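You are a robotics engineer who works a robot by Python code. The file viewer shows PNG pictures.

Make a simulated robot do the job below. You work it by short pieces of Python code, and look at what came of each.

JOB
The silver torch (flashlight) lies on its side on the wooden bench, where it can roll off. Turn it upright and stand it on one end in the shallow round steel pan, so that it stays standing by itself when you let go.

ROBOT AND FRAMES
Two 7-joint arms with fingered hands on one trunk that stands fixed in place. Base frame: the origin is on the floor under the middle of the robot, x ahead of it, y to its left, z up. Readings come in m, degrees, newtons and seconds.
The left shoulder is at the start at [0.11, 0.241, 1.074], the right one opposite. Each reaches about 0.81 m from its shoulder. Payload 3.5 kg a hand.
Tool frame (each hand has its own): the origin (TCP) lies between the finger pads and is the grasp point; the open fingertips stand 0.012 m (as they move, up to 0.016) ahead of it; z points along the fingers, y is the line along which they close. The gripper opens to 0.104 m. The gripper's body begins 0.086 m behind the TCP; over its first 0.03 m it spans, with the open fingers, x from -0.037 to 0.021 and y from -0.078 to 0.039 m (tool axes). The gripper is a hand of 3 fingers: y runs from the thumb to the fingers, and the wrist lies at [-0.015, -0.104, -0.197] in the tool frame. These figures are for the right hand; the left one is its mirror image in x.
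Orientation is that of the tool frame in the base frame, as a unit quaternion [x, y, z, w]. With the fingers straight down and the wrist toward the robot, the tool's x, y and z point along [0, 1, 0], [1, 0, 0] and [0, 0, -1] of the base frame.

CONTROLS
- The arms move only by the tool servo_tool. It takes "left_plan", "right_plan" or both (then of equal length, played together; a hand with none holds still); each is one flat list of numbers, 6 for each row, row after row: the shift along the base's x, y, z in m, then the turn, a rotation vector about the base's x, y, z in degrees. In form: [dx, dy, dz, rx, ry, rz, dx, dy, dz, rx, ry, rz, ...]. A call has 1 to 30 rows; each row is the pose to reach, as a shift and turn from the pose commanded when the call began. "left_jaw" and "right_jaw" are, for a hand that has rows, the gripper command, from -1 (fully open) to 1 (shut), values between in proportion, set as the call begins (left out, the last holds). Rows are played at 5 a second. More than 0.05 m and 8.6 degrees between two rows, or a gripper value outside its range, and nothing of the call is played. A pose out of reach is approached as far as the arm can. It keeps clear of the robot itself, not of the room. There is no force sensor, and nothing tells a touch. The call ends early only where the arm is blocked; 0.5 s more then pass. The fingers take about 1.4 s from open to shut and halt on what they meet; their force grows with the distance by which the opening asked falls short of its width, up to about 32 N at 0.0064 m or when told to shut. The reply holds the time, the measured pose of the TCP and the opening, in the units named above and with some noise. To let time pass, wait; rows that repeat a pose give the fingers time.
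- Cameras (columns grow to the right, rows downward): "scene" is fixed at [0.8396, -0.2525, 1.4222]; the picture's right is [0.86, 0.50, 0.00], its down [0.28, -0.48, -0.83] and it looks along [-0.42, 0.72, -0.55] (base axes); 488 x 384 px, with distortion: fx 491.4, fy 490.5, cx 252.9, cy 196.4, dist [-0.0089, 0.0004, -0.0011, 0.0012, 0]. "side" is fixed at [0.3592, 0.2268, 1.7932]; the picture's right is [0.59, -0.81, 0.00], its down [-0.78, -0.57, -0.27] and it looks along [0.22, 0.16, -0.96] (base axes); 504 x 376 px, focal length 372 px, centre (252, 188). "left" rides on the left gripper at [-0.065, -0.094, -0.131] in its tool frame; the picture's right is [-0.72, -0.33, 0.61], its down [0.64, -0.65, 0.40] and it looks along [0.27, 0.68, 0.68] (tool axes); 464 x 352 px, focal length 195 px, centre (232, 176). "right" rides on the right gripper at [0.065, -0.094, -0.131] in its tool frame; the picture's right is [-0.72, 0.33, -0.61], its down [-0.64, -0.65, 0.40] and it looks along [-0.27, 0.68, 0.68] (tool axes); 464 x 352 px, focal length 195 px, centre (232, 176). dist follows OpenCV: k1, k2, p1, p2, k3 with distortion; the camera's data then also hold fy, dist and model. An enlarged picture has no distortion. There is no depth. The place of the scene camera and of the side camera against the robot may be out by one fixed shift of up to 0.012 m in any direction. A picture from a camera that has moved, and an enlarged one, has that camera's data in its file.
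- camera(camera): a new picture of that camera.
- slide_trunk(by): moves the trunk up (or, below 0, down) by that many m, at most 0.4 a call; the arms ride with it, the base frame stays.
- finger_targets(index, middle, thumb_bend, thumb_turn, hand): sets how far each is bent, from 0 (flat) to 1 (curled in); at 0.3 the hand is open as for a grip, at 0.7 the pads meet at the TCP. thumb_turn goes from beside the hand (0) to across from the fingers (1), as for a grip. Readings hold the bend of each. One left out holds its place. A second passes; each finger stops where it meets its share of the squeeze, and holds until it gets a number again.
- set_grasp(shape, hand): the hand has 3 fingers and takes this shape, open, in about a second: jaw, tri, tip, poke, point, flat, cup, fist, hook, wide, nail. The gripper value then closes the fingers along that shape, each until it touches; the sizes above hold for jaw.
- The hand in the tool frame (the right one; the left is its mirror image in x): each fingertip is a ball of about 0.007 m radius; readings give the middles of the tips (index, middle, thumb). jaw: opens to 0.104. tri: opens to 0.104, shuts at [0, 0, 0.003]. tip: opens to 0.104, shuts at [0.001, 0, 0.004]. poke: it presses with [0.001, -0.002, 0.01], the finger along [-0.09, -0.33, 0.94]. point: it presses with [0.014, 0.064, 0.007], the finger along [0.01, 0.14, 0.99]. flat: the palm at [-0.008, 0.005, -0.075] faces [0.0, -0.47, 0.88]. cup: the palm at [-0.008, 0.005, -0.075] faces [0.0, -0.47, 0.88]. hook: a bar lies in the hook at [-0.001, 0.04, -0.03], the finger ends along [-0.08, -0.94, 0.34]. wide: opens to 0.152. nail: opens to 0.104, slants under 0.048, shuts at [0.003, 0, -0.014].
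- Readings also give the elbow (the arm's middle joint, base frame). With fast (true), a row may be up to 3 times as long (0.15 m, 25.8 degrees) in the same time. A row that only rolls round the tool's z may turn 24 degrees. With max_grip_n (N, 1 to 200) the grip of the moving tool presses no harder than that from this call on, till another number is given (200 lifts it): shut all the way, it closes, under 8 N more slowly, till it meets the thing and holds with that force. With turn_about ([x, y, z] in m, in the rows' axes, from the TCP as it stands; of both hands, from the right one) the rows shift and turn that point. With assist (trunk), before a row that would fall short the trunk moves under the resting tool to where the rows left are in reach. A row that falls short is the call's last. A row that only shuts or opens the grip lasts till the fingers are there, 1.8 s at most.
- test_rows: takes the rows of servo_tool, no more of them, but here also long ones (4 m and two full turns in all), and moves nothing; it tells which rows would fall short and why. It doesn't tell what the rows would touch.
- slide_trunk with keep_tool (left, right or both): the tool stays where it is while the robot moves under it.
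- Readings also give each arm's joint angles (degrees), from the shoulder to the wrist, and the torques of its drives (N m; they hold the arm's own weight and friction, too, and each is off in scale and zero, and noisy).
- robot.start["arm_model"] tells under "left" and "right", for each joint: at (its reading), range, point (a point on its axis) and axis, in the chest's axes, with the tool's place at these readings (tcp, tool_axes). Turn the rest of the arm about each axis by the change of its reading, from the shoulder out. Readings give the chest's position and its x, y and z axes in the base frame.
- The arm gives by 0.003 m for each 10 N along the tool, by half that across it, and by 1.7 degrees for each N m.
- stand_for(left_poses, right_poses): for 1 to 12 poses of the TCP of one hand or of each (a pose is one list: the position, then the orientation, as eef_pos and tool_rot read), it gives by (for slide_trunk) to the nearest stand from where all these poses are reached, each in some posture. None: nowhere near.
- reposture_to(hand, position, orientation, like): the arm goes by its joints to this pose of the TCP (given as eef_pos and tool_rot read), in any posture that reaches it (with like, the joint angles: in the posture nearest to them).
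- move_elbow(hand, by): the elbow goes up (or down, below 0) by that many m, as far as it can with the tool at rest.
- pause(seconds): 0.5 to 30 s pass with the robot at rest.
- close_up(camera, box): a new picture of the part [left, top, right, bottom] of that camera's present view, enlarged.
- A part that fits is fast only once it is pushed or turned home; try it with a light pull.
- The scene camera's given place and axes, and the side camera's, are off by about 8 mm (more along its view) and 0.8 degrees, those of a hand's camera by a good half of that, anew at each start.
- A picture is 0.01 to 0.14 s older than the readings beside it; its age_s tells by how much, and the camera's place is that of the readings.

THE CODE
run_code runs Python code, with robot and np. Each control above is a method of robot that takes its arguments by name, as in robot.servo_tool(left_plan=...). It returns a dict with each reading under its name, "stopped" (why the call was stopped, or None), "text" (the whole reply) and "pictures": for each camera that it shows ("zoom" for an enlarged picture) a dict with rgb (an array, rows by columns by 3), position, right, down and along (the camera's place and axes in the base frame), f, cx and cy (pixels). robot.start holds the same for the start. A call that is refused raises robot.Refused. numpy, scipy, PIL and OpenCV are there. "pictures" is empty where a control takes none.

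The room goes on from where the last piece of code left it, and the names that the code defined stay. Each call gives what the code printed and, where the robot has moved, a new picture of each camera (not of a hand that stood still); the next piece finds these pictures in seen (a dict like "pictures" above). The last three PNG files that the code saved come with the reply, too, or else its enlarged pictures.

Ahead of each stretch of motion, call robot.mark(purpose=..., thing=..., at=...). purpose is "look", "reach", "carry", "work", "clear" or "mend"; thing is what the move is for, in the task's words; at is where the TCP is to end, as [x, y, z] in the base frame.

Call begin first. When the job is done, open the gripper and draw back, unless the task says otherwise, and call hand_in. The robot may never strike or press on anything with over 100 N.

Request:
begin()

```text
The code runs in /workdir/runs/start0.
t: 0.0
left_eef_pos: [0.3409, 0.4524, 1.1119]
left_tool_rot: [0.708, 0.706, 0.0, 0.001]
left_width: 0.1036
left_shape: jaw
left_bend: [0.3, 0.3, 0.3, 0.97]
left_fingertips: [[-0.0067, 0.0582, 0.0032], [0.0107, 0.0593, 0.0041], [0.0, -0.0591, 0.0024]]
left_joint angles: [6.4, 83.7, 71.5, 117.3, 98.5, -115.2, 23.7]
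left_joint torques: [2.66, 11.25, 3.04, -0.84, -0.16, 0.54, 0.01]
left_elbow: [0.1191, 0.5452, 1.0669]
right_eef_pos: [0.4062, 0.0548, 1.158]
right_tool_rot: [0.707, 0.707, 0.001, 0.0]
right_width: 0.1036
right_shape: jaw
right_bend: [0.3, 0.3, 0.3, 0.97]
right_fingertips: [[0.0058, 0.0586, 0.0027], [-0.0105, 0.0584, 0.004], [-0.0006, -0.0589, 0.0006]]
right_joint angles: [138.6, 0.1, -66.0, 93.0, -91.8, 114.1, -88.1]
right_joint torques: [11.3, 1.66, 3.29, -2.4, -0.56, -0.06, -0.09]
right_elbow: [0.3534, -0.2152, 1.2517]
trunk travel left (down, up): [-0.173, 0.581]
chest position: [0.0914, -0.0002, 1.0795]
chest axes: [[0.9679, -0.0002, -0.2512], [0.0002, 1.0, 0.0], [0.2512, -0.0001, 0.9679]]
at 0 s; pictures: scene, right, left, side
```

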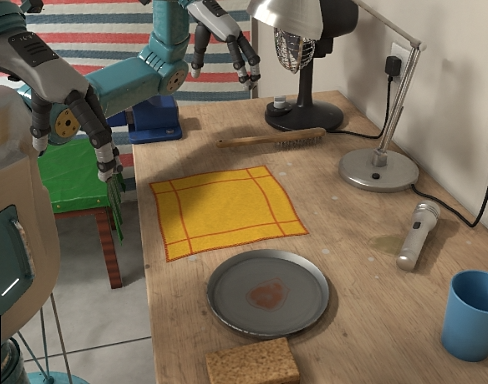

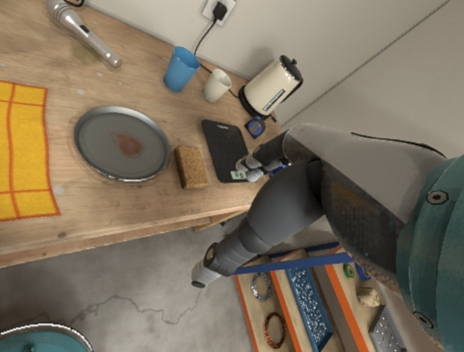

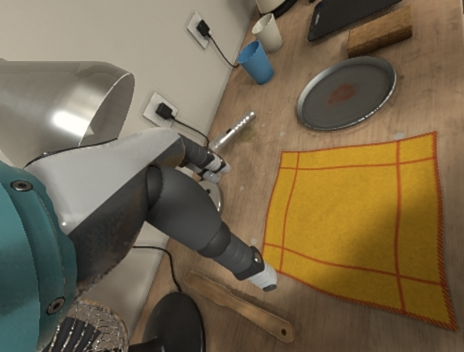

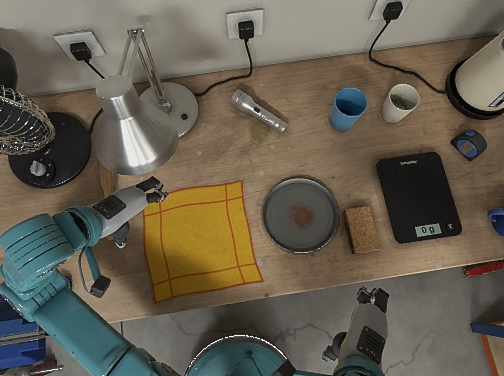

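```python
import json
print(robot.start.keys())
for k,v in robot.start['pictures'].items():
    print(k, {a:(b if a!='rgb' else b.shape) for a,b in v.items()})
print(robot.start['arm_model'])
from PIL import Image
Z={}
def zoom(cam,box,name):
    r=robot.close_up(camera=cam,box=box)
    p=r['pictures']['zoom']
    Z[name]=p
    Image.fromarray(p['rgb']).save(name+'.png')
    print(name,{a:(b if a!='rgb' else b.shape) for a,b in p.items()})
    return p
zoom('scene',[375,190,465,280],'sc_t')
zoom('side',[220,78,300,148],'sd_t')
zoom('right',[35,0,135,80],'r_t')
```

```text
dict_keys(['stopped', 'text', 't', 'left_eef_pos', 'left_tool_rot', 'left_width', 'left_shape', 'left_bend', 'left_fingertips', 'left_joint angles', 'left_joint torques', 'left_elbow', 'right_eef_pos', 'right_tool_rot', 'right_width', 'right_shape', 'right_bend', 'right_fingertips', 'right_joint angles', 'right_joint torques', 'right_elbow', 'trunk travel left (down, up)', 'chest position', 'chest axes', 'pictures', 'arm_model'])
scene {'position': array([ 0.8396, -0.2525,  1.4222]), 'right': array([0.8634, 0.5045, 0.    ]), 'down': array([ 0.2797, -0.4786, -0.8323]), 'along': array([-0.4199,  0.7186, -0.5544]), 'f': 491.4, 'cx': 252.9, 'cy': 196.4, 'fy': 490.5, 'dist': array([-0.0089,  0.0004, -0.0011,  0.0012,  0.    ]), 'model': 'radial', 'age_s': 0.023, 'rgb': (384, 488, 3)}
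right {'position': array([0.3108, 0.1214, 1.2896]), 'right': array([ 0.3249, -0.7198,  0.6134]), 'down': array([-0.6537, -0.6397, -0.4044]), 'along': array([ 0.6834, -0.2696, -0.6784]), 'f': 195.2, 'cx': 232.0, 'cy': 176.0, 'age_s': 0.023, 'rgb': (352, 464, 3)}
left {'position': array([0.2466, 0.3888, 1.2443]), 'right': array([-0.3262, -0.7182, -0.6145]), 'down': array([-0.6527,  0.6414, -0.4032]), 'along': array([ 0.6838,  0.2696, -0.678 ]), 'f': 195.2, 'cx': 232.0, 'cy': 176.0, 'age_s': 0.038, 'rgb': (352, 464, 3)}
side {'position': array([0.3592, 0.2268, 1.7932]), 'right': array([ 0.5895, -0.8078,  0.    ]), 'down': array([-0.7785, -0.5681, -0.2668]), 'along': array([ 0.2155,  0.1573, -0.9638]), 'f': 372.1, 'cx': 252.0, 'cy': 188.0, 'age_s': 0.039, 'rgb': (376, 504, 3)}
{'left': {'at': [6.35, 83.72, 71.5, 117.32, 98.51, -115.17, 23.72], 'range': [[-66.0, 170.0], [-23.0, 147.0], [-147.0, 147.0], [2.0, 144.0], [-164.0, 164.0], [-115.0, 115.0], [-172.0, 172.0]], 'point': [[0.02, 0.1735, 0.0], [0.02, 0.2405, 0.0], [0.0211, 0.3305, -0.0098], [0.0297, 0.5433, -0.0049], [0.049, 0.5376, 0.0865], [0.0835, 0.4687, 0.2595], [0.1265, 0.4686, 0.2253]], 'axis': [[0.0, -1.0, 0.0], [0.9939, 0.0, 0.1107], [-0.0121, -0.994, 0.1087], [0.9774, -0.0347, -0.2085], [-0.1819, 0.3641, -0.9134], [-0.251, -0.9154, -0.3148], [-0.7831, 0.0008, 0.6219]], 'slides': [False, False, False, False, False, False, False], 'tcp': [0.2341, 0.4534, 0.0948], 'tool_axes': [[0.0009, 1.0, -0.0002], [0.9679, -0.0008, 0.2512], [0.2512, -0.0004, -0.9679]]}, 'right': {'at': [138.63, 0.13, -65.97, 92.99, -91.83, 114.14, -88.14], 'range': [[-66.0, 170.0], [-23.0, 147.0], [-147.0, 147.0], [2.0, 144.0], [-164.0, 164.0], [-115.0, 115.0], [-172.0, 172.0]], 'point': [[0.02, -0.1735, 0.0], [0.02, -0.2405, 0.0], [0.0798, -0.2407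, 0.0679], [0.2106, -0.215, 0.2341], [0.199, -0.1324, 0.2767], [0.1349, 0.0403, 0.3204], [0.178, 0.0403, 0.2862]], 'axis': [[0.0, -1.0, 0.0], [0.7505, 0.0, -0.6609], [0.6609, -0.0023, 0.7505], [-0.6861, -0.4072, 0.6029], [-0.3382, 0.9122, 0.2311], [-0.6218, -0.0323, -0.7825], [0.7829, -0.0004, -0.6221]], 'slides': [False, False, False, False, False, False, False], 'tcp': [0.2855, 0.0553, 0.1557], 'tool_axes': [[0.0005, 1.0, -0.0001], [0.968, -0.0004, 0.2509], [0.2509, -0.0002, -0.968]]}}
sc_t {'position': array([ 0.8396, -0.2525,  1.4222]), 'right': array([0.8634, 0.5045, 0.    ]), 'down': array([ 0.2797, -0.4786, -0.8323]), 'along': array([-0.4199,  0.7186, -0.5544]), 'f': 2095.8, 'cx': -468.8, 'cy': 27.0, 'age_s': 0.023, 'rgb': (385, 488, 3)}
sd_t {'position': array([0.3592, 0.2268, 1.7932]), 'right': array([ 0.5895, -0.8078,  0.    ]), 'down': array([-0.7785, -0.5681, -0.2668]), 'along': array([ 0.2155,  0.1573, -0.9638]), 'f': 1998.7, 'cx': 209.0, 'cy': 590.9, 'age_s': 0.039, 'rgb': (376, 504, 3)}
r_t {'position': array([0.3108, 0.1214, 1.2896]), 'right': array([ 0.3249, -0.7198,  0.6134]), 'down': array([-0.6537, -0.6397, -0.4044]), 'along': array([ 0.6834, -0.2696, -0.6784]), 'f': 858.9, 'cx': 878.8, 'cy': 774.4, 'age_s': 0.023, 'rgb': (352, 464, 3)}
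at 0 s; pictures: sc_t.png, sd_t.png, r_t.png
```

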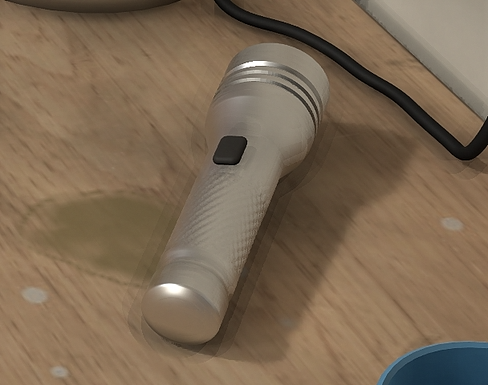

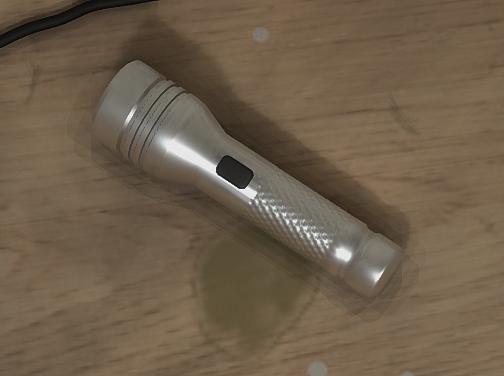

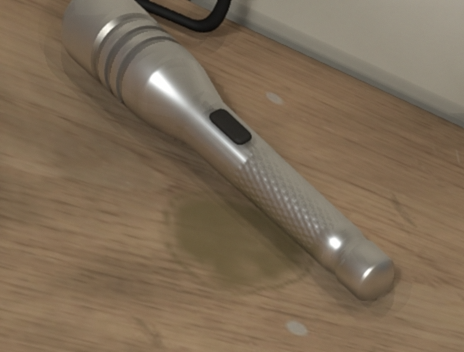

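```python
zoom('scene',[195,235,345,350],'sc_p')
zoom('side',[250,165,355,265],'sd_p')
zoom('left',[195,95,275,165],'l_t')
```

```text
sc_p {'position': array([ 0.8396, -0.2525,  1.4222]), 'right': array([0.8634, 0.5045, 0.    ]), 'down': array([ 0.2797, -0.4786, -0.8323]), 'along': array([-0.4199,  0.7186, -0.5544]), 'f': 1596.4, 'cx': 188.4, 'cy': -120.7, 'age_s': 0.023, 'rgb': (385, 488, 3)}
sd_p {'position': array([0.3592, 0.2268, 1.7932]), 'right': array([ 0.5895, -0.8078,  0.    ]), 'down': array([-0.7785, -0.5681, -0.2668]), 'along': array([ 0.2155,  0.1573, -0.9638]), 'f': 1399.1, 'cx': 62.1, 'cy': 86.5, 'age_s': 0.039, 'rgb': (376, 504, 3)}
l_t {'position': array([0.2466, 0.3888, 1.2443]), 'right': array([-0.3262, -0.7182, -0.6145]), 'down': array([-0.6527,  0.6414, -0.4032]), 'along': array([ 0.6838,  0.2696, -0.678 ]), 'f': 981.6, 'cx': 216.9, 'cy': 407.3, 'age_s': 0.038, 'rgb': (352, 464, 3)}
at 0 s; pictures: sc_p.png, sd_p.png, l_t.png
```

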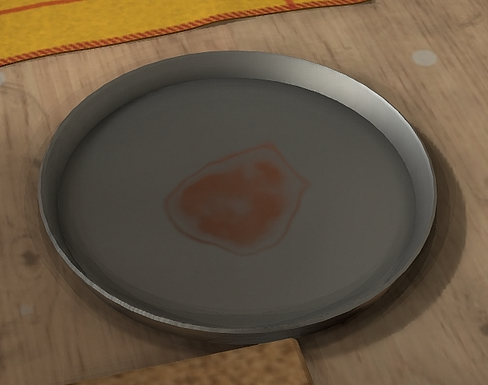

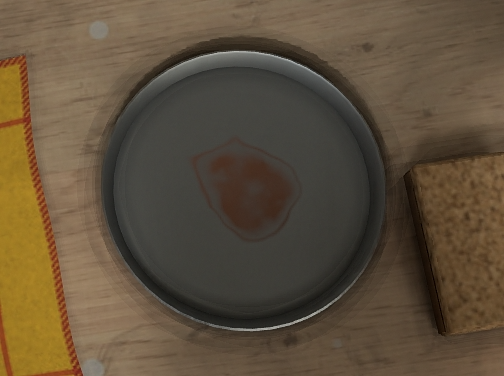

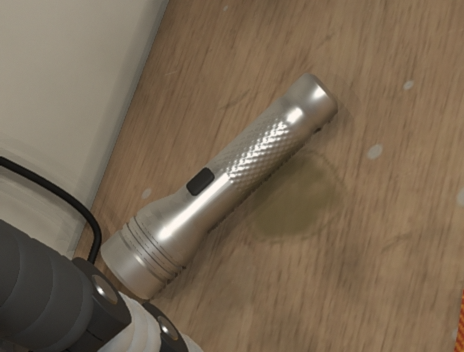

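```python
zoom('right',[60,90,185,195],'r_p')
zoom('left',[285,45,410,140],'l_p')
zoom('side',[80,10,380,260],'sd_all')
```

```text
r_p {'position': array([0.3108, 0.1214, 1.2896]), 'right': array([ 0.3249, -0.7198,  0.6134]), 'down': array([-0.6537, -0.6397, -0.4044]), 'along': array([ 0.6834, -0.2696, -0.6784]), 'f': 654.4, 'cx': 599.1, 'cy': 288.3, 'age_s': 0.023, 'rgb': (352, 464, 3)}
l_p {'position': array([0.2466, 0.3888, 1.2443]), 'right': array([-0.3262, -0.7182, -0.6145]), 'down': array([-0.6527,  0.6414, -0.4032]), 'along': array([ 0.6838,  0.2696, -0.678 ]), 'f': 723.3, 'cx': -196.0, 'cy': 485.4, 'age_s': 0.038, 'rgb': (352, 464, 3)}
sd_all {'position': array([0.3592, 0.2268, 1.7932]), 'right': array([ 0.5895, -0.8078,  0.    ]), 'down': array([-0.7785, -0.5681, -0.2668]), 'along': array([ 0.2155,  0.1573, -0.9638]), 'f': 559.6, 'cx': 285.1, 'cy': 267.7, 'age_s': 0.039, 'rgb': (376, 504, 3)}
at 0 s; pictures: r_p.png, l_p.png, sd_all.png
```

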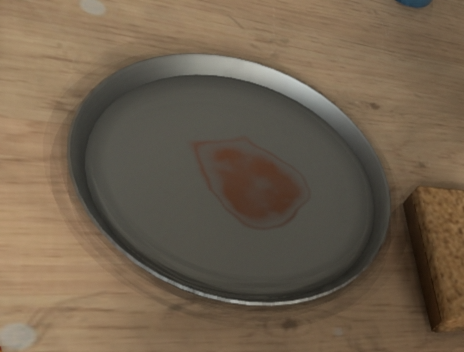

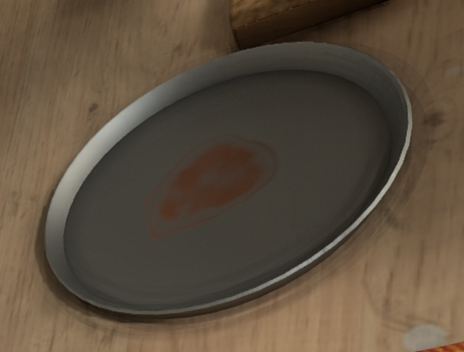

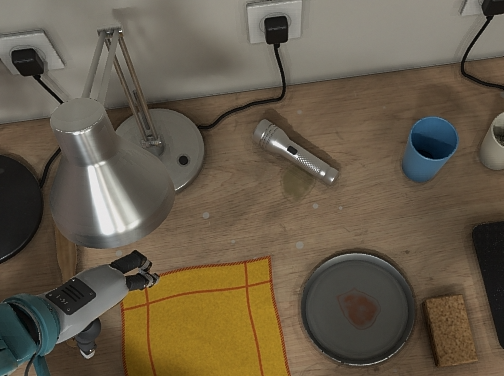

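```python
def ray(p,u,v):
    d=p['along']+p['right']*(u-p['cx'])/p['f']+p['down']*(v-p['cy'])/p.get('fy',p['f'])
    return np.array(p['position']),d/np.linalg.norm(d)
def proj(p,X):
    d=np.atleast_2d(X)-p['position']
    z=d@p['along']
    return np.stack([p['cx']+p['f']*(d@p['right'])/z,p['cy']+p.get('fy',p['f'])*(d@p['down'])/z],-1)
def tri(obs):
    A=np.zeros((3,3));b=np.zeros(3);R=[]
    for n,u,v in obs:
        o,d=ray(Z[n],u,v);M=np.eye(3)-np.outer(d,d);A+=M;b+=M@o;R.append((M,o))
    X=np.linalg.solve(A,b)
    return X,[round(float(np.linalg.norm(M@(X-o))),4) for M,o in R]
def onz(n,u,v,z):
    o,d=ray(Z[n] if isinstance(n,str) else n,u,v);return o+d*(z-o[2])/d[2]
np.set_printoptions(precision=4,suppress=True)
F={'switch':[('sc_t',230,150),('sd_t',234,171),('r_t',230,127),('l_t',200,181)],
'stain':[('sc_p',309,183),('sd_p',194,157),('r_p',193,143),('l_p',151,237)],
'spot1':[('sc_t',34,295),('sd_t',317,370),('r_t',297,328),('l_t',375,152)],
'spot2':[('sc_p',424,58),('sd_p',98,29),('r_p',93,6)],
'spot3':[('sd_p',93,369),('r_p',18,335),('l_p',425,338)],
'spot4':[('sc_t',452,224),('sd_t',260,34),('r_t',274,98),('l_t',147,192)]}
for k,o in F.items():
    print(k,*tri(o), 'hands',tri([x for x in o if x[0][0] in 'rl']) if len([x for x in o if x[0][0] in 'rl'])>1 else None)
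```

```text
switch [0.7395 0.4755 0.907 ] [0.0036, 0.0117, 0.0063, 0.0079] hands (array([0.736 , 0.4668, 0.9085]), [0.0009, 0.0009])
stain [0.5904 0.2666 0.8605] [0.0128, 0.0142, 0.0039, 0.0129] hands (array([0.5793, 0.258 , 0.8748]), [0.0001, 0.0001])
spot1 [0.6906 0.3891 0.8729] [0.0044, 0.0118, 0.0072, 0.0075] hands (array([0.6905, 0.3816, 0.8718]), [0.0, 0.0])
spot2 [0.6173 0.375  0.8681] [0.0035, 0.0077, 0.0103] hands None
spot3 [0.4242 0.2368 0.8751] [0.0123, 0.0083, 0.005] hands (array([0.4266, 0.2297, 0.8698]), [0.001, 0.001])
spot4 [0.8254 0.5201 0.8725] [0.0036, 0.0122, 0.0061, 0.0086] hands (array([0.8192, 0.5099, 0.8756]), [0.001, 0.001])
at 0 s; pictures: none, as the robot has not moved
```

```python
zoom('scene',[140,150,320,275],'sc_c')
zoom('side',[130,170,280,310],'sd_c')
zoom('left',[240,120,464,340],'l_c')
```

```text
sc_c {'position': array([ 0.8396, -0.2525,  1.4222]), 'right': array([0.8634, 0.5045, 0.    ]), 'down': array([ 0.2797, -0.4786, -0.8323]), 'along': array([-0.4199,  0.7186, -0.5544]), 'f': 1330.4, 'cx': 306.3, 'cy': 148.7, 'age_s': 0.023, 'rgb': (385, 488, 3)}
sd_c {'position': array([0.3592, 0.2268, 1.7932]), 'right': array([ 0.5895, -0.8078,  0.    ]), 'down': array([-0.7785, -0.5681, -0.2668]), 'along': array([ 0.2155,  0.1573, -0.9638]), 'f': 999.3, 'cx': 378.2, 'cy': 48.3, 'age_s': 0.039, 'rgb': (376, 504, 3)}
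l_c {'position': array([0.2466, 0.3888, 1.2443]), 'right': array([-0.3262, -0.7182, -0.6145]), 'down': array([-0.6527,  0.6414, -0.4032]), 'along': array([ 0.6838,  0.2696, -0.678 ]), 'f': 312.3, 'cx': 92.8, 'cy': 89.6, 'age_s': 0.038, 'rgb': (352, 464, 3)}
at 0 s; pictures: sc_c.png, sd_c.png, l_c.png
```

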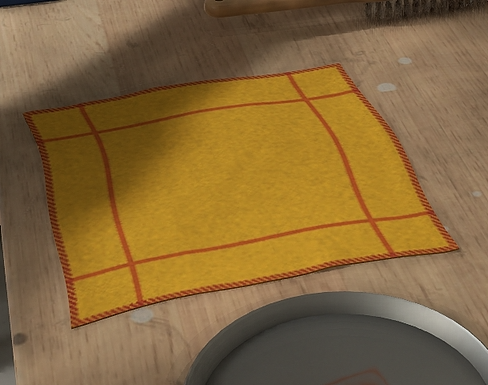

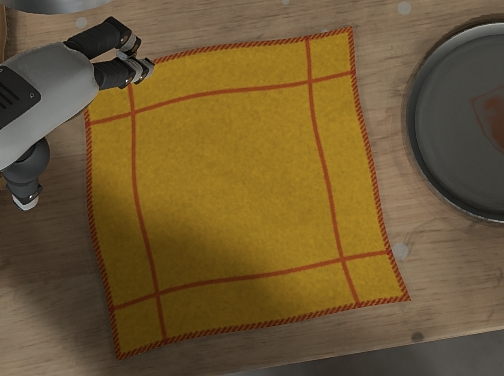

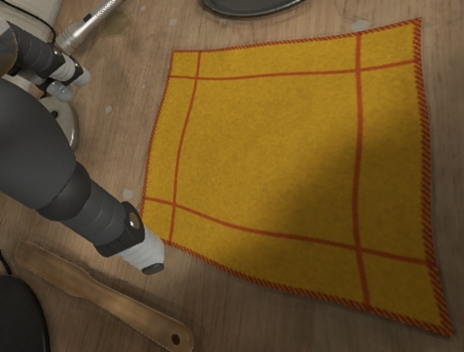

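```python
zoom('right',[0,70,140,230],'r_c')
zoom('side',[95,165,185,255],'sd_lh')
zoom('side',[310,275,410,375],'sd_rh')
```

```text
r_c {'position': array([0.3108, 0.1214, 1.2896]), 'right': array([ 0.3249, -0.7198,  0.6134]), 'down': array([-0.6537, -0.6397, -0.4044]), 'along': array([ 0.6834, -0.2696, -0.6784]), 'f': 429.5, 'cx': 510.4, 'cy': 233.2, 'age_s': 0.023, 'rgb': (352, 464, 3)}
sd_lh {'position': array([0.3592, 0.2268, 1.7932]), 'right': array([ 0.5895, -0.8078,  0.    ]), 'down': array([-0.7785, -0.5681, -0.2668]), 'along': array([ 0.2155,  0.1573, -0.9638]), 'f': 1554.5, 'cx': 719.9, 'cy': 96.1, 'age_s': 0.039, 'rgb': (376, 504, 3)}
sd_rh {'position': array([0.3592, 0.2268, 1.7932]), 'right': array([ 0.5895, -0.8078,  0.    ]), 'down': array([-0.7785, -0.5681, -0.2668]), 'along': array([ 0.2155,  0.1573, -0.9638]), 'f': 1399.1, 'cx': -154.1, 'cy': -327.1, 'age_s': 0.039, 'rgb': (376, 504, 3)}
at 0 s; pictures: r_c.png, sd_lh.png, sd_rh.png
```

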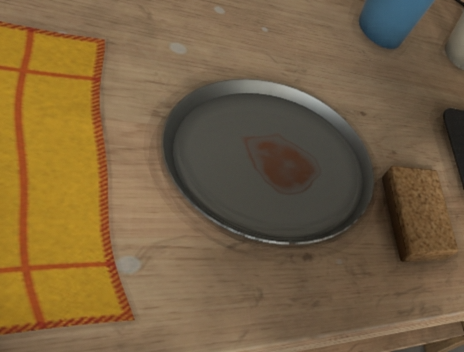

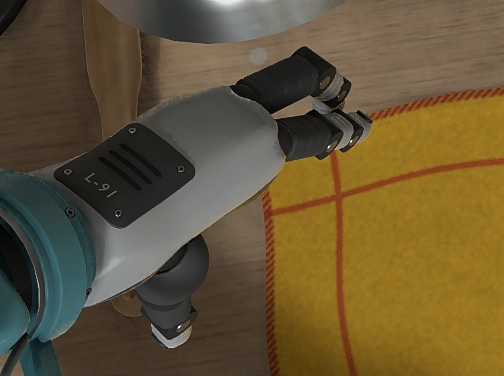

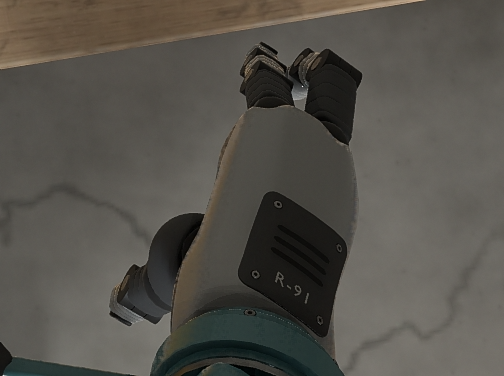

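```python
from scipy.spatial.transform import Rotation as Rot
from scipy.optimize import least_squares
import cv2
F.update({
'cFR':[('sc_c',372,221),('sd_c',311,81),('l_c',197,78),('r_c',24,70)],
'cNR':[('sc_c',131,264),('sd_c',343,260),('l_c',359,70),('r_c',26,268)],
'cFL':[('sc_c',306,99),('sd_c',133,114),('l_c',175,204)],
'cNL':[('sc_c',96,132),('sd_c',157,294),('l_c',358,248)],
'kFR':[('sc_c',459,249),('sd_c',352,28),('l_c',173,50),('r_c',105,39)],
'kNR':[('sc_c',72,328),('sd_c',410,299),('l_c',421,17),('r_c',133,319)],
'kNL':[('sc_c',24,113),('sd_c',117,360),('l_c',455,336)],
'spot5':[('sc_c',386,87),('sd_lh',258,56),('l_c',128,195)],
})
F['spot3'].append(('sc_c',142,316))
cams=['sc','sd','r','l']
keys=list(F)
def adj(p,x):
    R=Rot.from_rotvec(x[3:6]).as_matrix()
    q=dict(p);q['position']=p['position']+x[:3]
    for a in('right','down','along'): q[a]=R@p[a]
    return q
base_f={'sc':491,'sd':372,'r':195,'l':195}
S=robot.start
def tipw(r,h):
    return np.array(r[h+'_eef_pos'])+Rot.from_quat(r[h+'_tool_rot']).apply(np.array(r[h+'_fingertips']))
def res(x):
    out=[]
    C=x[:24].reshape(4,6);sh=x[24:27];P=x[27:-1].reshape(-1,3);zb=x[-1]
    for k,X in zip(keys,P):
        for n,u,v in F[k]:
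            c=n.split('_')[0];q=adj(Z[n],C[cams.index(c)])
            out+=list((proj(q,X)[0]-[u,v])/1.3)
        if k.startswith('spot'): out.append((X[2]-zb)/0.0003)
        if k[0] in 'ck': out.append((X[2]-zb-0.002)/0.002)
    for i,c in enumerate(cams):
        if i<2: out+=list((C[i,:3]-sh)/0.005)+list(C[i,3:]/np.radians(0.5))
        else: out+=list(C[i,:3]/0.003)+list(C[i,3:]/np.radians(0.3))
    out+=list(sh/0.005)
    return np.array(out)
x0=np.concatenate([np.zeros(27)]+[tri(F[k])[0] for k in keys]+[[0.872]])
sol=least_squares(res,x0,loss='soft_l1')
x=sol.x;C=x[:24].reshape(4,6)
print(np.c_[C[:,:3],np.degrees(C[:,3:])],x[24:27],x[-1],np.sqrt(np.mean(res(x)**2)))
cov=np.linalg.inv(sol.jac.T@sol.jac);print('sd zb',np.sqrt(cov[-1,-1]),np.sqrt(np.diag(cov))[27:33])
for k,X in zip(keys,x[27:-1].reshape(-1,3)):
    print(k,X,[np.round(proj(adj(Z[n],C[cams.index(n.split('_')[0])]),X)[0]-[u,v],1).tolist() for n,u,v in F[k]])
def cal(n): return adj(Z[n],C[cams.index(n.split('_')[0])])
zoom('scene',[20,110,140,210],'sc_rh');zoom('scene',[175,10,275,100],'sc_lh')
ims=[]
for n,h in(('sd_lh','left'),('sd_rh','right'),('sc_rh','right'),('sc_lh','left')):
    im=Z[n]['rgb'].copy()
    for X in tipw(S,h):
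        q=cal(n);u,v=proj(q,X)[0];cv2.circle(im,(int(u),int(v)),int(q['f']*0.007/((X-q['position'])@q['along'])),(255,0,0),1)
    ims.append(im[:376,:488])
Image.fromarray(np.vstack([np.hstack(ims[:2]),np.hstack(ims[2:])])).save('ov.png')
```

```text
[[ 0.0004 -0.0095 -0.0014  0.1419  0.4426  0.4356]
 [-0.0005 -0.0023 -0.0042 -0.9128 -0.1145  0.0051]
 [-0.0018  0.002  -0.      0.2334 -0.0151 -0.1418]
 [ 0.0018 -0.0007  0.0007 -0.0315  0.1272  0.2331]] [-0.     -0.0034 -0.0018] 0.8772082046620984 3.084889158827393
sd zb 0.004735379336973184 [0.0047 0.0038 0.0045 0.0044 0.0036 0.005 ]
switch [0.7325 0.4672 0.9115] [[0.1, 0.1], [0.0, 0.3], [0.2, -0.7], [0.6, 0.2]]
stain [0.586  0.2622 0.8588] [[-14.9, -0.8], [1.0, -7.7], [2.9, 6.3], [-3.0, 16.9]]
spot1 [0.685  0.3819 0.8772] [[0.9, 0.2], [-0.4, 0.3], [-1.2, 0.0], [0.8, -1.2]]
spot2 [0.611  0.3623 0.8773] [[0.9, 0.2], [0.3, 0.8], [-0.6, 0.2]]
spot3 [0.4241 0.232  0.8772] [[-0.1, 0.6], [-0.8, -0.2], [0.1, -1.0], [0.8, 0.4]]
spot4 [0.8175 0.5114 0.8772] [[-0.5, 0.1], [-0.0, -0.4], [0.6, -0.2], [-0.2, 0.5]]
cFR [0.5006 0.3911 0.8784] [[-0.2, -0.2], [-0.9, -0.2], [0.1, -0.4], [0.4, 0.1]]
cNR [0.3871 0.2689 0.8787] [[-0.2, 0.1], [-0.5, -0.4], [0.4, -0.3], [0.0, -0.3]]
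cFL [0.3797 0.5047 0.8794] [[-0.8, 0.3], [-0.3, -1.7], [0.3, -0.1]]
cNL [0.2673 0.3838 0.8794] [[-0.4, 0.2], [-0.3, -1.0], [0.3, -0.1]]
kFR [0.566  0.391  0.8796] [[-0.4, -0.0], [-0.2, -1.6], [-0.4, -0.4], [-0.1, 1.1]]
kNR [0.3944 0.1998 0.8788] [[0.5, -0.1], [0.2, 0.9], [0.6, 0.2], [0.0, -0.8]]
kNL [0.2031 0.3757 0.8803] [[-0.8, 0.5], [-0.5, 0.3], [-0.6, -0.2]]
spot5 [0.4128 0.5942 0.8772] [[9.2, -23.5], [2.2, 11.7], [-17.3, 22.8]]
sc_rh {'position': array([ 0.8396, -0.2525,  1.4222]), 'right': array([0.8634, 0.5045, 0.    ]), 'down': array([ 0.2797, -0.4786, -0.8323]), 'along': array([-0.4199,  0.7186, -0.5544]), 'f': 1884.6, 'cx': 908.9, 'cy': 332.3, 'age_s': 0.023, 'rgb': (385, 488, 3)}
sc_lh {'position': array([ 0.8396, -0.2525,  1.4222]), 'right': array([0.8634, 0.5045, 0.    ]), 'down': array([ 0.2797, -0.4786, -0.8323]), 'along': array([-0.4199,  0.7186, -0.5544]), 'f': 2095.8, 'cx': 363.4, 'cy': 796.8, 'age_s': 0.023, 'rgb': (385, 488, 3)}
at 0 s; pictures: sc_rh.png, sc_lh.png, ov.png
```

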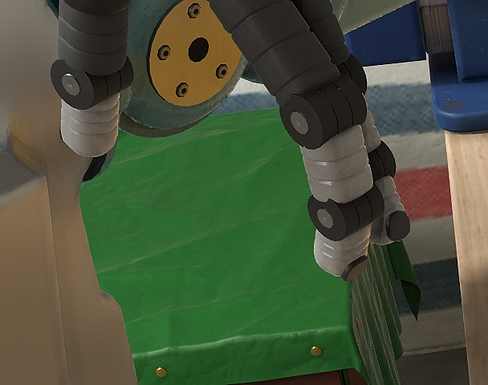

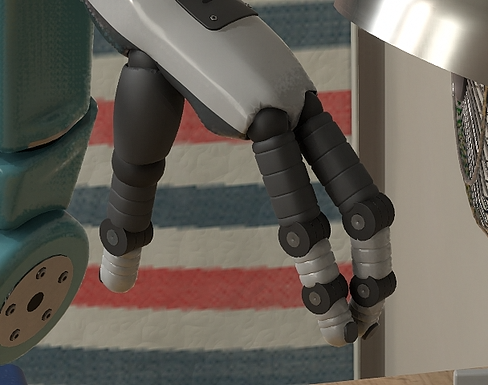

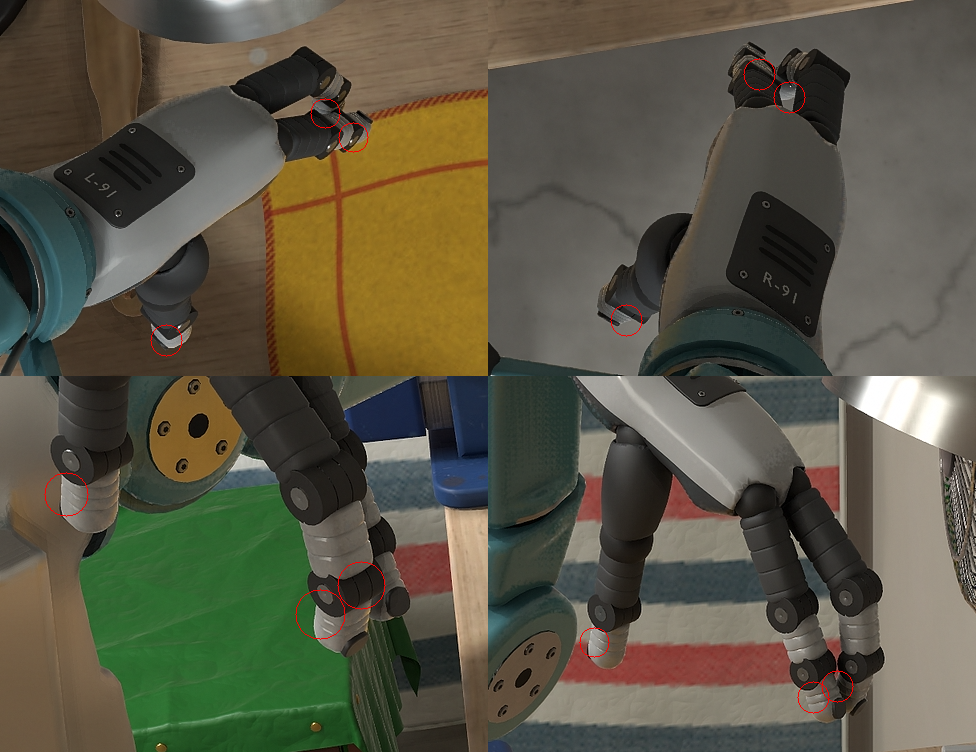

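```python
F['stain'][0]=('sc_p',273,145)
del F['spot5']
keys=list(F)
TR=tipw(S,'right');TL=tipw(S,'left')
K=[(TR[2],'sc_rh',87,133,3),(TR[1],'sc_rh',338,254,3),(TR[0],'sc_rh',382,222,4),(TL[2],'sc_lh',119,275,3),(TL[0],'sc_lh',337,328,3),(TL[1],'sc_lh',362,319,4),
(TL[2],'sd_lh',172,334,3),(TR[2],'sd_rh',131,309,4),(TR[1],'sd_rh',302,87,5)]
def res2(x):
    C=x[:24].reshape(4,6)
    return np.concatenate([res(x)]+[(proj(adj(Z[n],C[cams.index(n.split('_')[0])]),X)[0]-[u,v])/s for X,n,u,v,s in K])
x0=np.concatenate([np.zeros(27)]+[tri(F[k])[0] for k in keys]+[[0.872]])
sol=least_squares(res2,x0,loss='soft_l1')
x=sol.x;C=x[:24].reshape(4,6)
print(np.c_[C[:,:3],np.degrees(C[:,3:])],x[24:27],x[-1],np.sqrt(np.mean(res2(x)**2)))
cov=np.linalg.inv(sol.jac.T@sol.jac);print('sd zb',np.sqrt(cov[-1,-1]),np.sqrt(np.diag(cov))[27:33])
for k,X in zip(keys,x[27:-1].reshape(-1,3)):
    print(k,X,[np.round(proj(cal(n),X)[0]-[u,v],1).tolist() for n,u,v in F[k]])
for X,n,u,v,s in K: print(n,proj(cal(n),X)[0]-[u,v])
ZB=x[-1];PTS=dict(zip(keys,x[27:-1].reshape(-1,3)))
def tri2(obs):
    A=np.zeros((3,3));b=np.zeros(3);R=[]
    for n,u,v in obs:
        o,d=ray(cal(n),u,v);M=np.eye(3)-np.outer(d,d);A+=M;b+=M@o;R.append((M,o))
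    X=np.linalg.solve(A,b)
    return X,[round(float(np.linalg.norm(M@(X-o))),4) for M,o in R]
for n in('sc_t','sd_t','l_t'):
    Image.fromarray(Z[n]['rgb']).resize((Z[n]['rgb'].shape[1]*2,Z[n]['rgb'].shape[0]*2),Image.LANCZOS).save(n+'2.png')
```

```text
[[-0.0028 -0.0102  0.0043 -0.0548  0.4668  0.5034]
 [ 0.0004 -0.0076  0.0004 -0.7118  0.2413 -0.1142]
 [-0.0066  0.0005  0.0025  0.2054 -0.0913 -0.2476]
 [-0.0029 -0.0018  0.0037 -0.2223  0.0628  0.0985]] [-0.0008 -0.0065  0.0015] 0.8808453193587309 0.4841543192002747
sd zb 0.0017942674039782252 [0.0016 0.0022 0.0018 0.0014 0.0015 0.0019]
switch [0.7283 0.4641 0.9151] [[0.0, 0.2], [-0.1, 0.4], [0.5, -0.7], [0.1, 0.4]]
stain [0.5707 0.2571 0.8841] [[0.2, 0.2], [-1.5, 0.0], [0.7, -0.9], [1.0, 0.0]]
spot1 [0.6806 0.379  0.8809] [[0.3, 0.2], [-0.1, 0.1], [-0.9, 0.1], [0.2, -0.7]]
spot2 [0.6066 0.3595 0.8809] [[0.7, 0.0], [0.4, 0.7], [-0.5, 0.1]]
spot3 [0.4195 0.2294 0.8808] [[0.3, 0.8], [-0.7, 0.5], [-0.5, -0.6], [0.7, 0.2]]
spot4 [0.8131 0.5079 0.8808] [[-0.7, 0.0], [0.2, -0.5], [0.8, 0.0], [-0.6, 0.7]]
cFR [0.4963 0.3884 0.8819] [[-0.0, -0.3], [-0.6, 0.1], [-0.1, -0.3], [0.3, 0.1]]
cNR [0.3826 0.2664 0.8824] [[0.0, -0.1], [-0.1, -0.2], [0.1, -0.3], [-0.0, 0.2]]
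cFL [0.3753 0.5023 0.8826] [[-0.4, -0.1], [0.2, -0.8], [0.2, 0.2]]
cNL [0.2627 0.3816 0.8827] [[0.2, -0.2], [0.3, -0.5], [0.4, 0.3]]
kFR [0.5617 0.3883 0.8831] [[-0.4, -0.1], [-0.0, -1.4], [-0.6, -0.3], [-0.1, 1.2]]
kNR [0.3898 0.1973 0.8825] [[0.5, -0.3], [0.5, 0.9], [0.2, 0.4], [0.1, -0.2]]
kNL [0.1985 0.3736 0.8836] [[0.0, 0.1], [0.4, 0.5], [-0.4, 0.3]]
sc_rh [-2.3048 -1.0202]
sc_rh [ 0.3012 -1.0845]
sc_rh [-2.6279  1.7565]
sc_lh [-0.4574 -0.4006]
sc_lh [0.083  1.1158]
sc_lh [-1.019 -0.414]
sd_lh [-1.113  -1.4065]
sd_rh [ 3.5969 -1.781 ]
sd_rh [-4.8298 -0.7717]
at 0 s; pictures: sc_t2.png, sd_t2.png, l_t2.png
```

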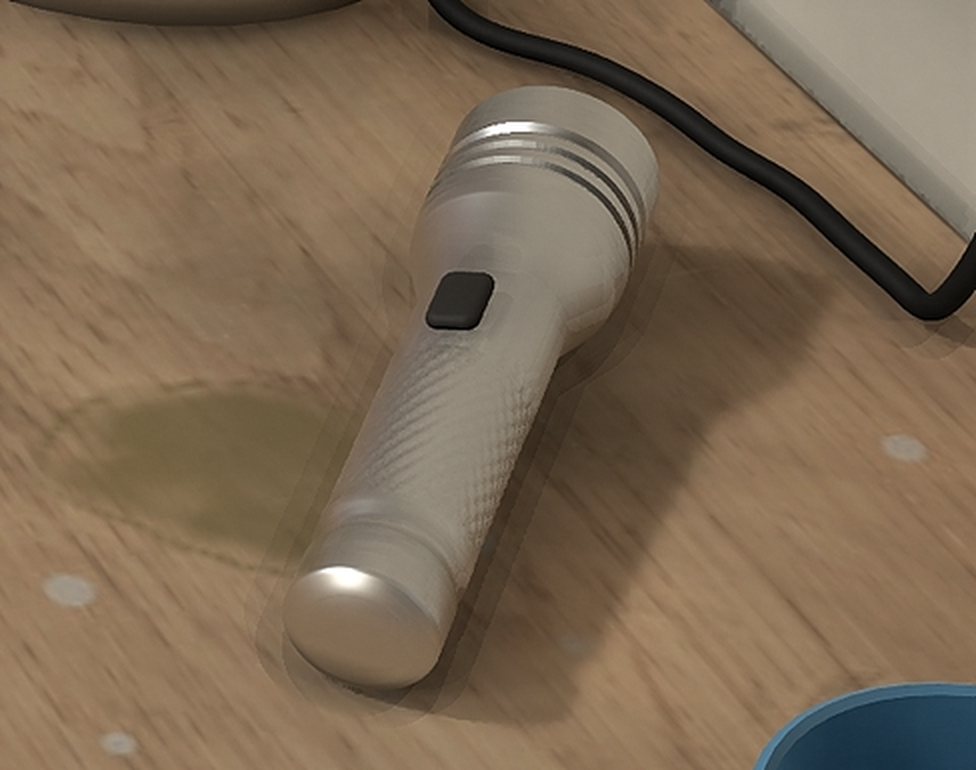

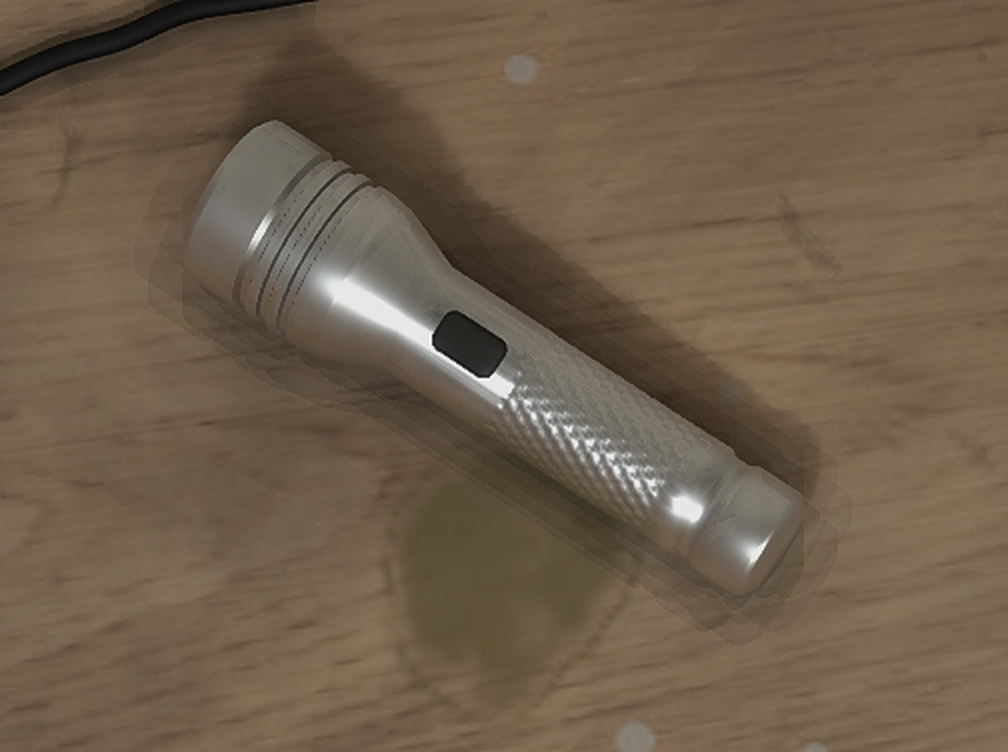

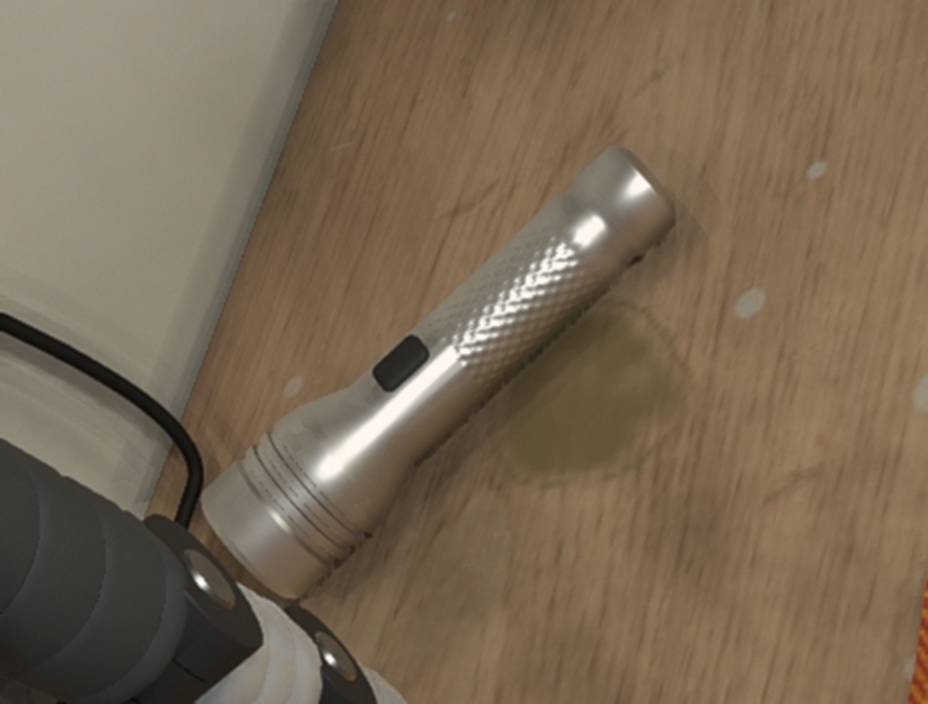

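```python
def circ(c,a,r,n=360):
    a=a/np.linalg.norm(a);e1=np.cross(a,[0.3,0.2,1.0]);e1/=np.linalg.norm(e1);e2=np.cross(a,e1)
    t=np.linspace(0,2*np.pi,n)
    return c+r*(np.outer(np.cos(t),e1)+np.outer(np.sin(t),e2))
def dcirc(p,u,v,c,a,r):
    q=proj(p,circ(c,a,r,721));A=q[:-1];B=q[1:];P=np.array([u,v])
    t=np.clip(((P-A)*(B-A)).sum(1)/((B-A)**2).sum(1),0,1);d=np.linalg.norm(A+t[:,None]*(B-A)-P,axis=1)
    return d.min()
head=[('sd_t',272,120),('sd_t',225,163),('sd_t',198,208),('sd_t',186,255),('sc_t',545,86),('sc_t',490,98),('sc_t',620,112),('sc_t',657,165),('l_t',202,495),('l_t',240,555),('l_t',292,598)]
tail=[('sd_t',805,500),('sd_t',745,597),('sc_t',284,612),('sc_t',345,567),('sc_t',442,640),('sc_t',385,689),('sc_t',315,667),('l_t',617,146),('l_t',676,212)]
bar=[('sd_t',500,298),('sd_t',720,443),('sd_t',420,391),('sd_t',660,541),('sc_t',390,368),('sc_t',335,490),('sc_t',552,380),('sc_t',480,548),('l_t',540,208),('l_t',440,308),('l_t',600,290),('l_t',450,432)]
def rt(y):
    H=y[:3];T=y[3:6];a=(T-H)/np.linalg.norm(T-H);o=[]
    for n,u,v in head:o.append(dcirc(cal(n),u/2,v/2,H,a,y[6]))
    for n,u,v in tail:o.append(dcirc(cal(n),u/2,v/2,T,a,y[7]))
    for n,u,v in bar:
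        p,d=ray(cal(n),u/2,v/2);m=np.cross(d,a);m/=np.linalg.norm(m);o.append((abs((p-H)@m)-y[8])*2000)
    return np.array(o)
H0=onz(cal('sd_t'),115,95,0.903);T0=onz(cal('sd_t'),387,274,0.896)
s=least_squares(rt,np.r_[H0,T0,0.021,0.015,0.014],x_scale=0.001,loss='soft_l1')
y=s.x;H=y[:3];T=y[3:6];ax=(T-H)/np.linalg.norm(T-H);L=np.linalg.norm(T-H)
print(y,L,ax,np.round(rt(y),1));print('switch s',(PTS['switch']-H)@ax, PTS['switch']-H-((PTS['switch']-H)@ax)*ax)
rim=[('sd_p',102,190),('sd_p',245,50),('sd_p',385,195),('sd_p',250,330),('sd_p',145,90),('sd_p',345,290),('sc_p',39,195),('sc_p',235,51),('sc_p',436,195),('sc_p',235,331),('sc_p',100,291),('r_p',70,145),('r_p',200,55),('r_p',390,210),('r_p',260,303),('l_p',45,240),('l_p',310,42),('l_p',411,115),('l_p',150,313)]
s=least_squares(lambda y:[dcirc(cal(n),u,v,y[:3],np.array([0,0,1.]),y[3]) for n,u,v in rim],[0.54,0.22,0.895,0.09],x_scale=0.001)
print('pan',s.x,np.round(s.fun,1));PAN=s.x
Z['sd_0']=S['pictures']['side'];Z['sc_0']=S['pictures']['scene'];Z['r_0']=S['pictures']['right'];Z['l_0']=S['pictures']['left']
for nm,uv in dict(wall1=(200,75),wall2=(300,63),wall3=(420,46),edge1=(150,318),edge2=(400,278),lampbase=(168,110),lampbase_r=(198,110),cord=(230,80),sponge1=(347,210),sponge2=(355,254),sponge3=(380,250),scale1=(378,160),scale2=(395,243)).items():
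    print(nm,onz(cal('sd_0'),*uv,ZB))
print('cup top',tri2([('sd_0',350,101),('sc_0',477,288),('r_0',185,55),('l_0',249,51)]))
print('shade',tri2([('sd_0',138,140),('sc_0',285,20)]))
```

```text
[0.7305 0.5373 0.9021 0.7365 0.3781 0.8962 0.0226 0.0146 0.0145] 0.15939277453381437 [ 0.0373 -0.9986 -0.0368] [ 0.5  0.3  0.3  2.4  0.7  0.4  1.   0.6  0.4  0.4  0.5  0.1  1.1  0.2
  0.   0.8  0.9  0.3  0.1  0.9  0.6 -1.7  0.  -1.3  0.   0.2  1.4 -0.4
 -0.  -1.6  0.8  1.1]
switch s 0.07248698089479864 [-0.005  -0.0008  0.0157]
pan [0.5717 0.2183 0.8954 0.0924] [0.4 0.7 0.4 0.4 2.2 0.8 0.8 0.3 1.3 1.  0.  1.2 1.  0.7 0.6 0.7 0.6 0.6
 1.2]
wall1 [0.7358 0.6613 0.8808]
wall2 [0.9303 0.4599 0.8808]
wall3 [1.1772 0.2162 0.8808]
edge1 [0.168  0.3637 0.8808]
edge2 [ 0.5881 -0.0608  0.8808]
lampbase [0.6018 0.6653 0.8808]
lampbase_r [0.6493 0.6004 0.8808]
cord [0.7723 0.5854 0.8808]
sponge1 [0.6537 0.1304 0.8808]
sponge2 [0.5729 0.0565 0.8808]
sponge3 [0.617  0.0122 0.8808]
scale1 [0.8133 0.136  0.8808]
scale2 [ 0.6533 -0.0088  0.8808]
cup top (array([0.8464, 0.2765, 0.984 ]), [0.0041, 0.0033, 0.0051, 0.0042])
shade (array([0.4407, 0.5065, 1.2159]), [0.0007, 0.0007])
at 0 s; pictures: none, as the robot has not moved
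```

```python
zoom('scene',[230,0,440,160],'sc_l');zoom('side',[60,20,220,190],'sd_l')
def Rgrasp(alpha):
    a=np.radians(alpha);h=-ax.copy();h[2]=0;h/=np.linalg.norm(h)
    yv=np.cross(h,[0,0,1.]);zv=h*np.sin(a)+np.array([0,0,-np.cos(a)])
    return Rot.from_matrix(np.c_[np.cross(yv,zv),yv,zv])
P0=np.array(S['left_eef_pos']);R0=Rot.from_quat(S['left_tool_rot'])
G=H+ax*0.10;Rg=Rgrasp(30)
def row(P,R,P0,R0): return list(P-P0)+list(np.degrees((R*R0.inv()).as_rotvec()))
Rup=Rot.align_vectors([[0,0,1.]],[ax])[0]
Pf=np.array([PAN[0],PAN[1],0.985])
rows=row(np.array([0.5,0.38,1.05]),Rg,P0,R0)+row(G+[0,0,0.08],Rg,P0,R0)+row(G,Rg,P0,R0)+row(G+[0,0,0.08],Rg,P0,R0)+row(Pf+[0,0,0.04],Rot.from_euler('z',30,degrees=True)*Rup*Rg,P0,R0)
r=robot.test_rows(left_plan=[float(v) for v in rows]);print(r)
```

```text
sc_l {'position': array([ 0.8396, -0.2525,  1.4222]), 'right': array([0.8634, 0.5045, 0.    ]), 'down': array([ 0.2797, -0.4786, -0.8323]), 'along': array([-0.4199,  0.7186, -0.5544]), 'f': 1141.3, 'cx': 53.4, 'cy': 463.3, 'age_s': 0.023, 'rgb': (385, 488, 3)}
sd_l {'position': array([0.3592, 0.2268, 1.7932]), 'right': array([ 0.5895, -0.8078,  0.    ]), 'down': array([-0.7785, -0.5681, -0.2668]), 'along': array([ 0.2155,  0.1573, -0.9638]), 'f': 823.0, 'cx': 499.7, 'cy': 371.6, 'age_s': 0.039, 'rgb': (376, 504, 3)}
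{'stopped': None, 'text': 'every row is in reach\nleft fingertips at the last pose, as now bent (base frame): [[0.624, 0.246, 1.029], [0.621, 0.252, 1.013], [0.523, 0.186, 1.024]]', 'every row is in reach': '', 'left fingertips at the last pose, as now bent (base frame)': [[0.624, 0.246, 1.029], [0.621, 0.252, 1.013], [0.523, 0.186, 1.024]], 'pictures': {}}
at 0 s; pictures: scene, side, sc_l.png, sd_l.png
```

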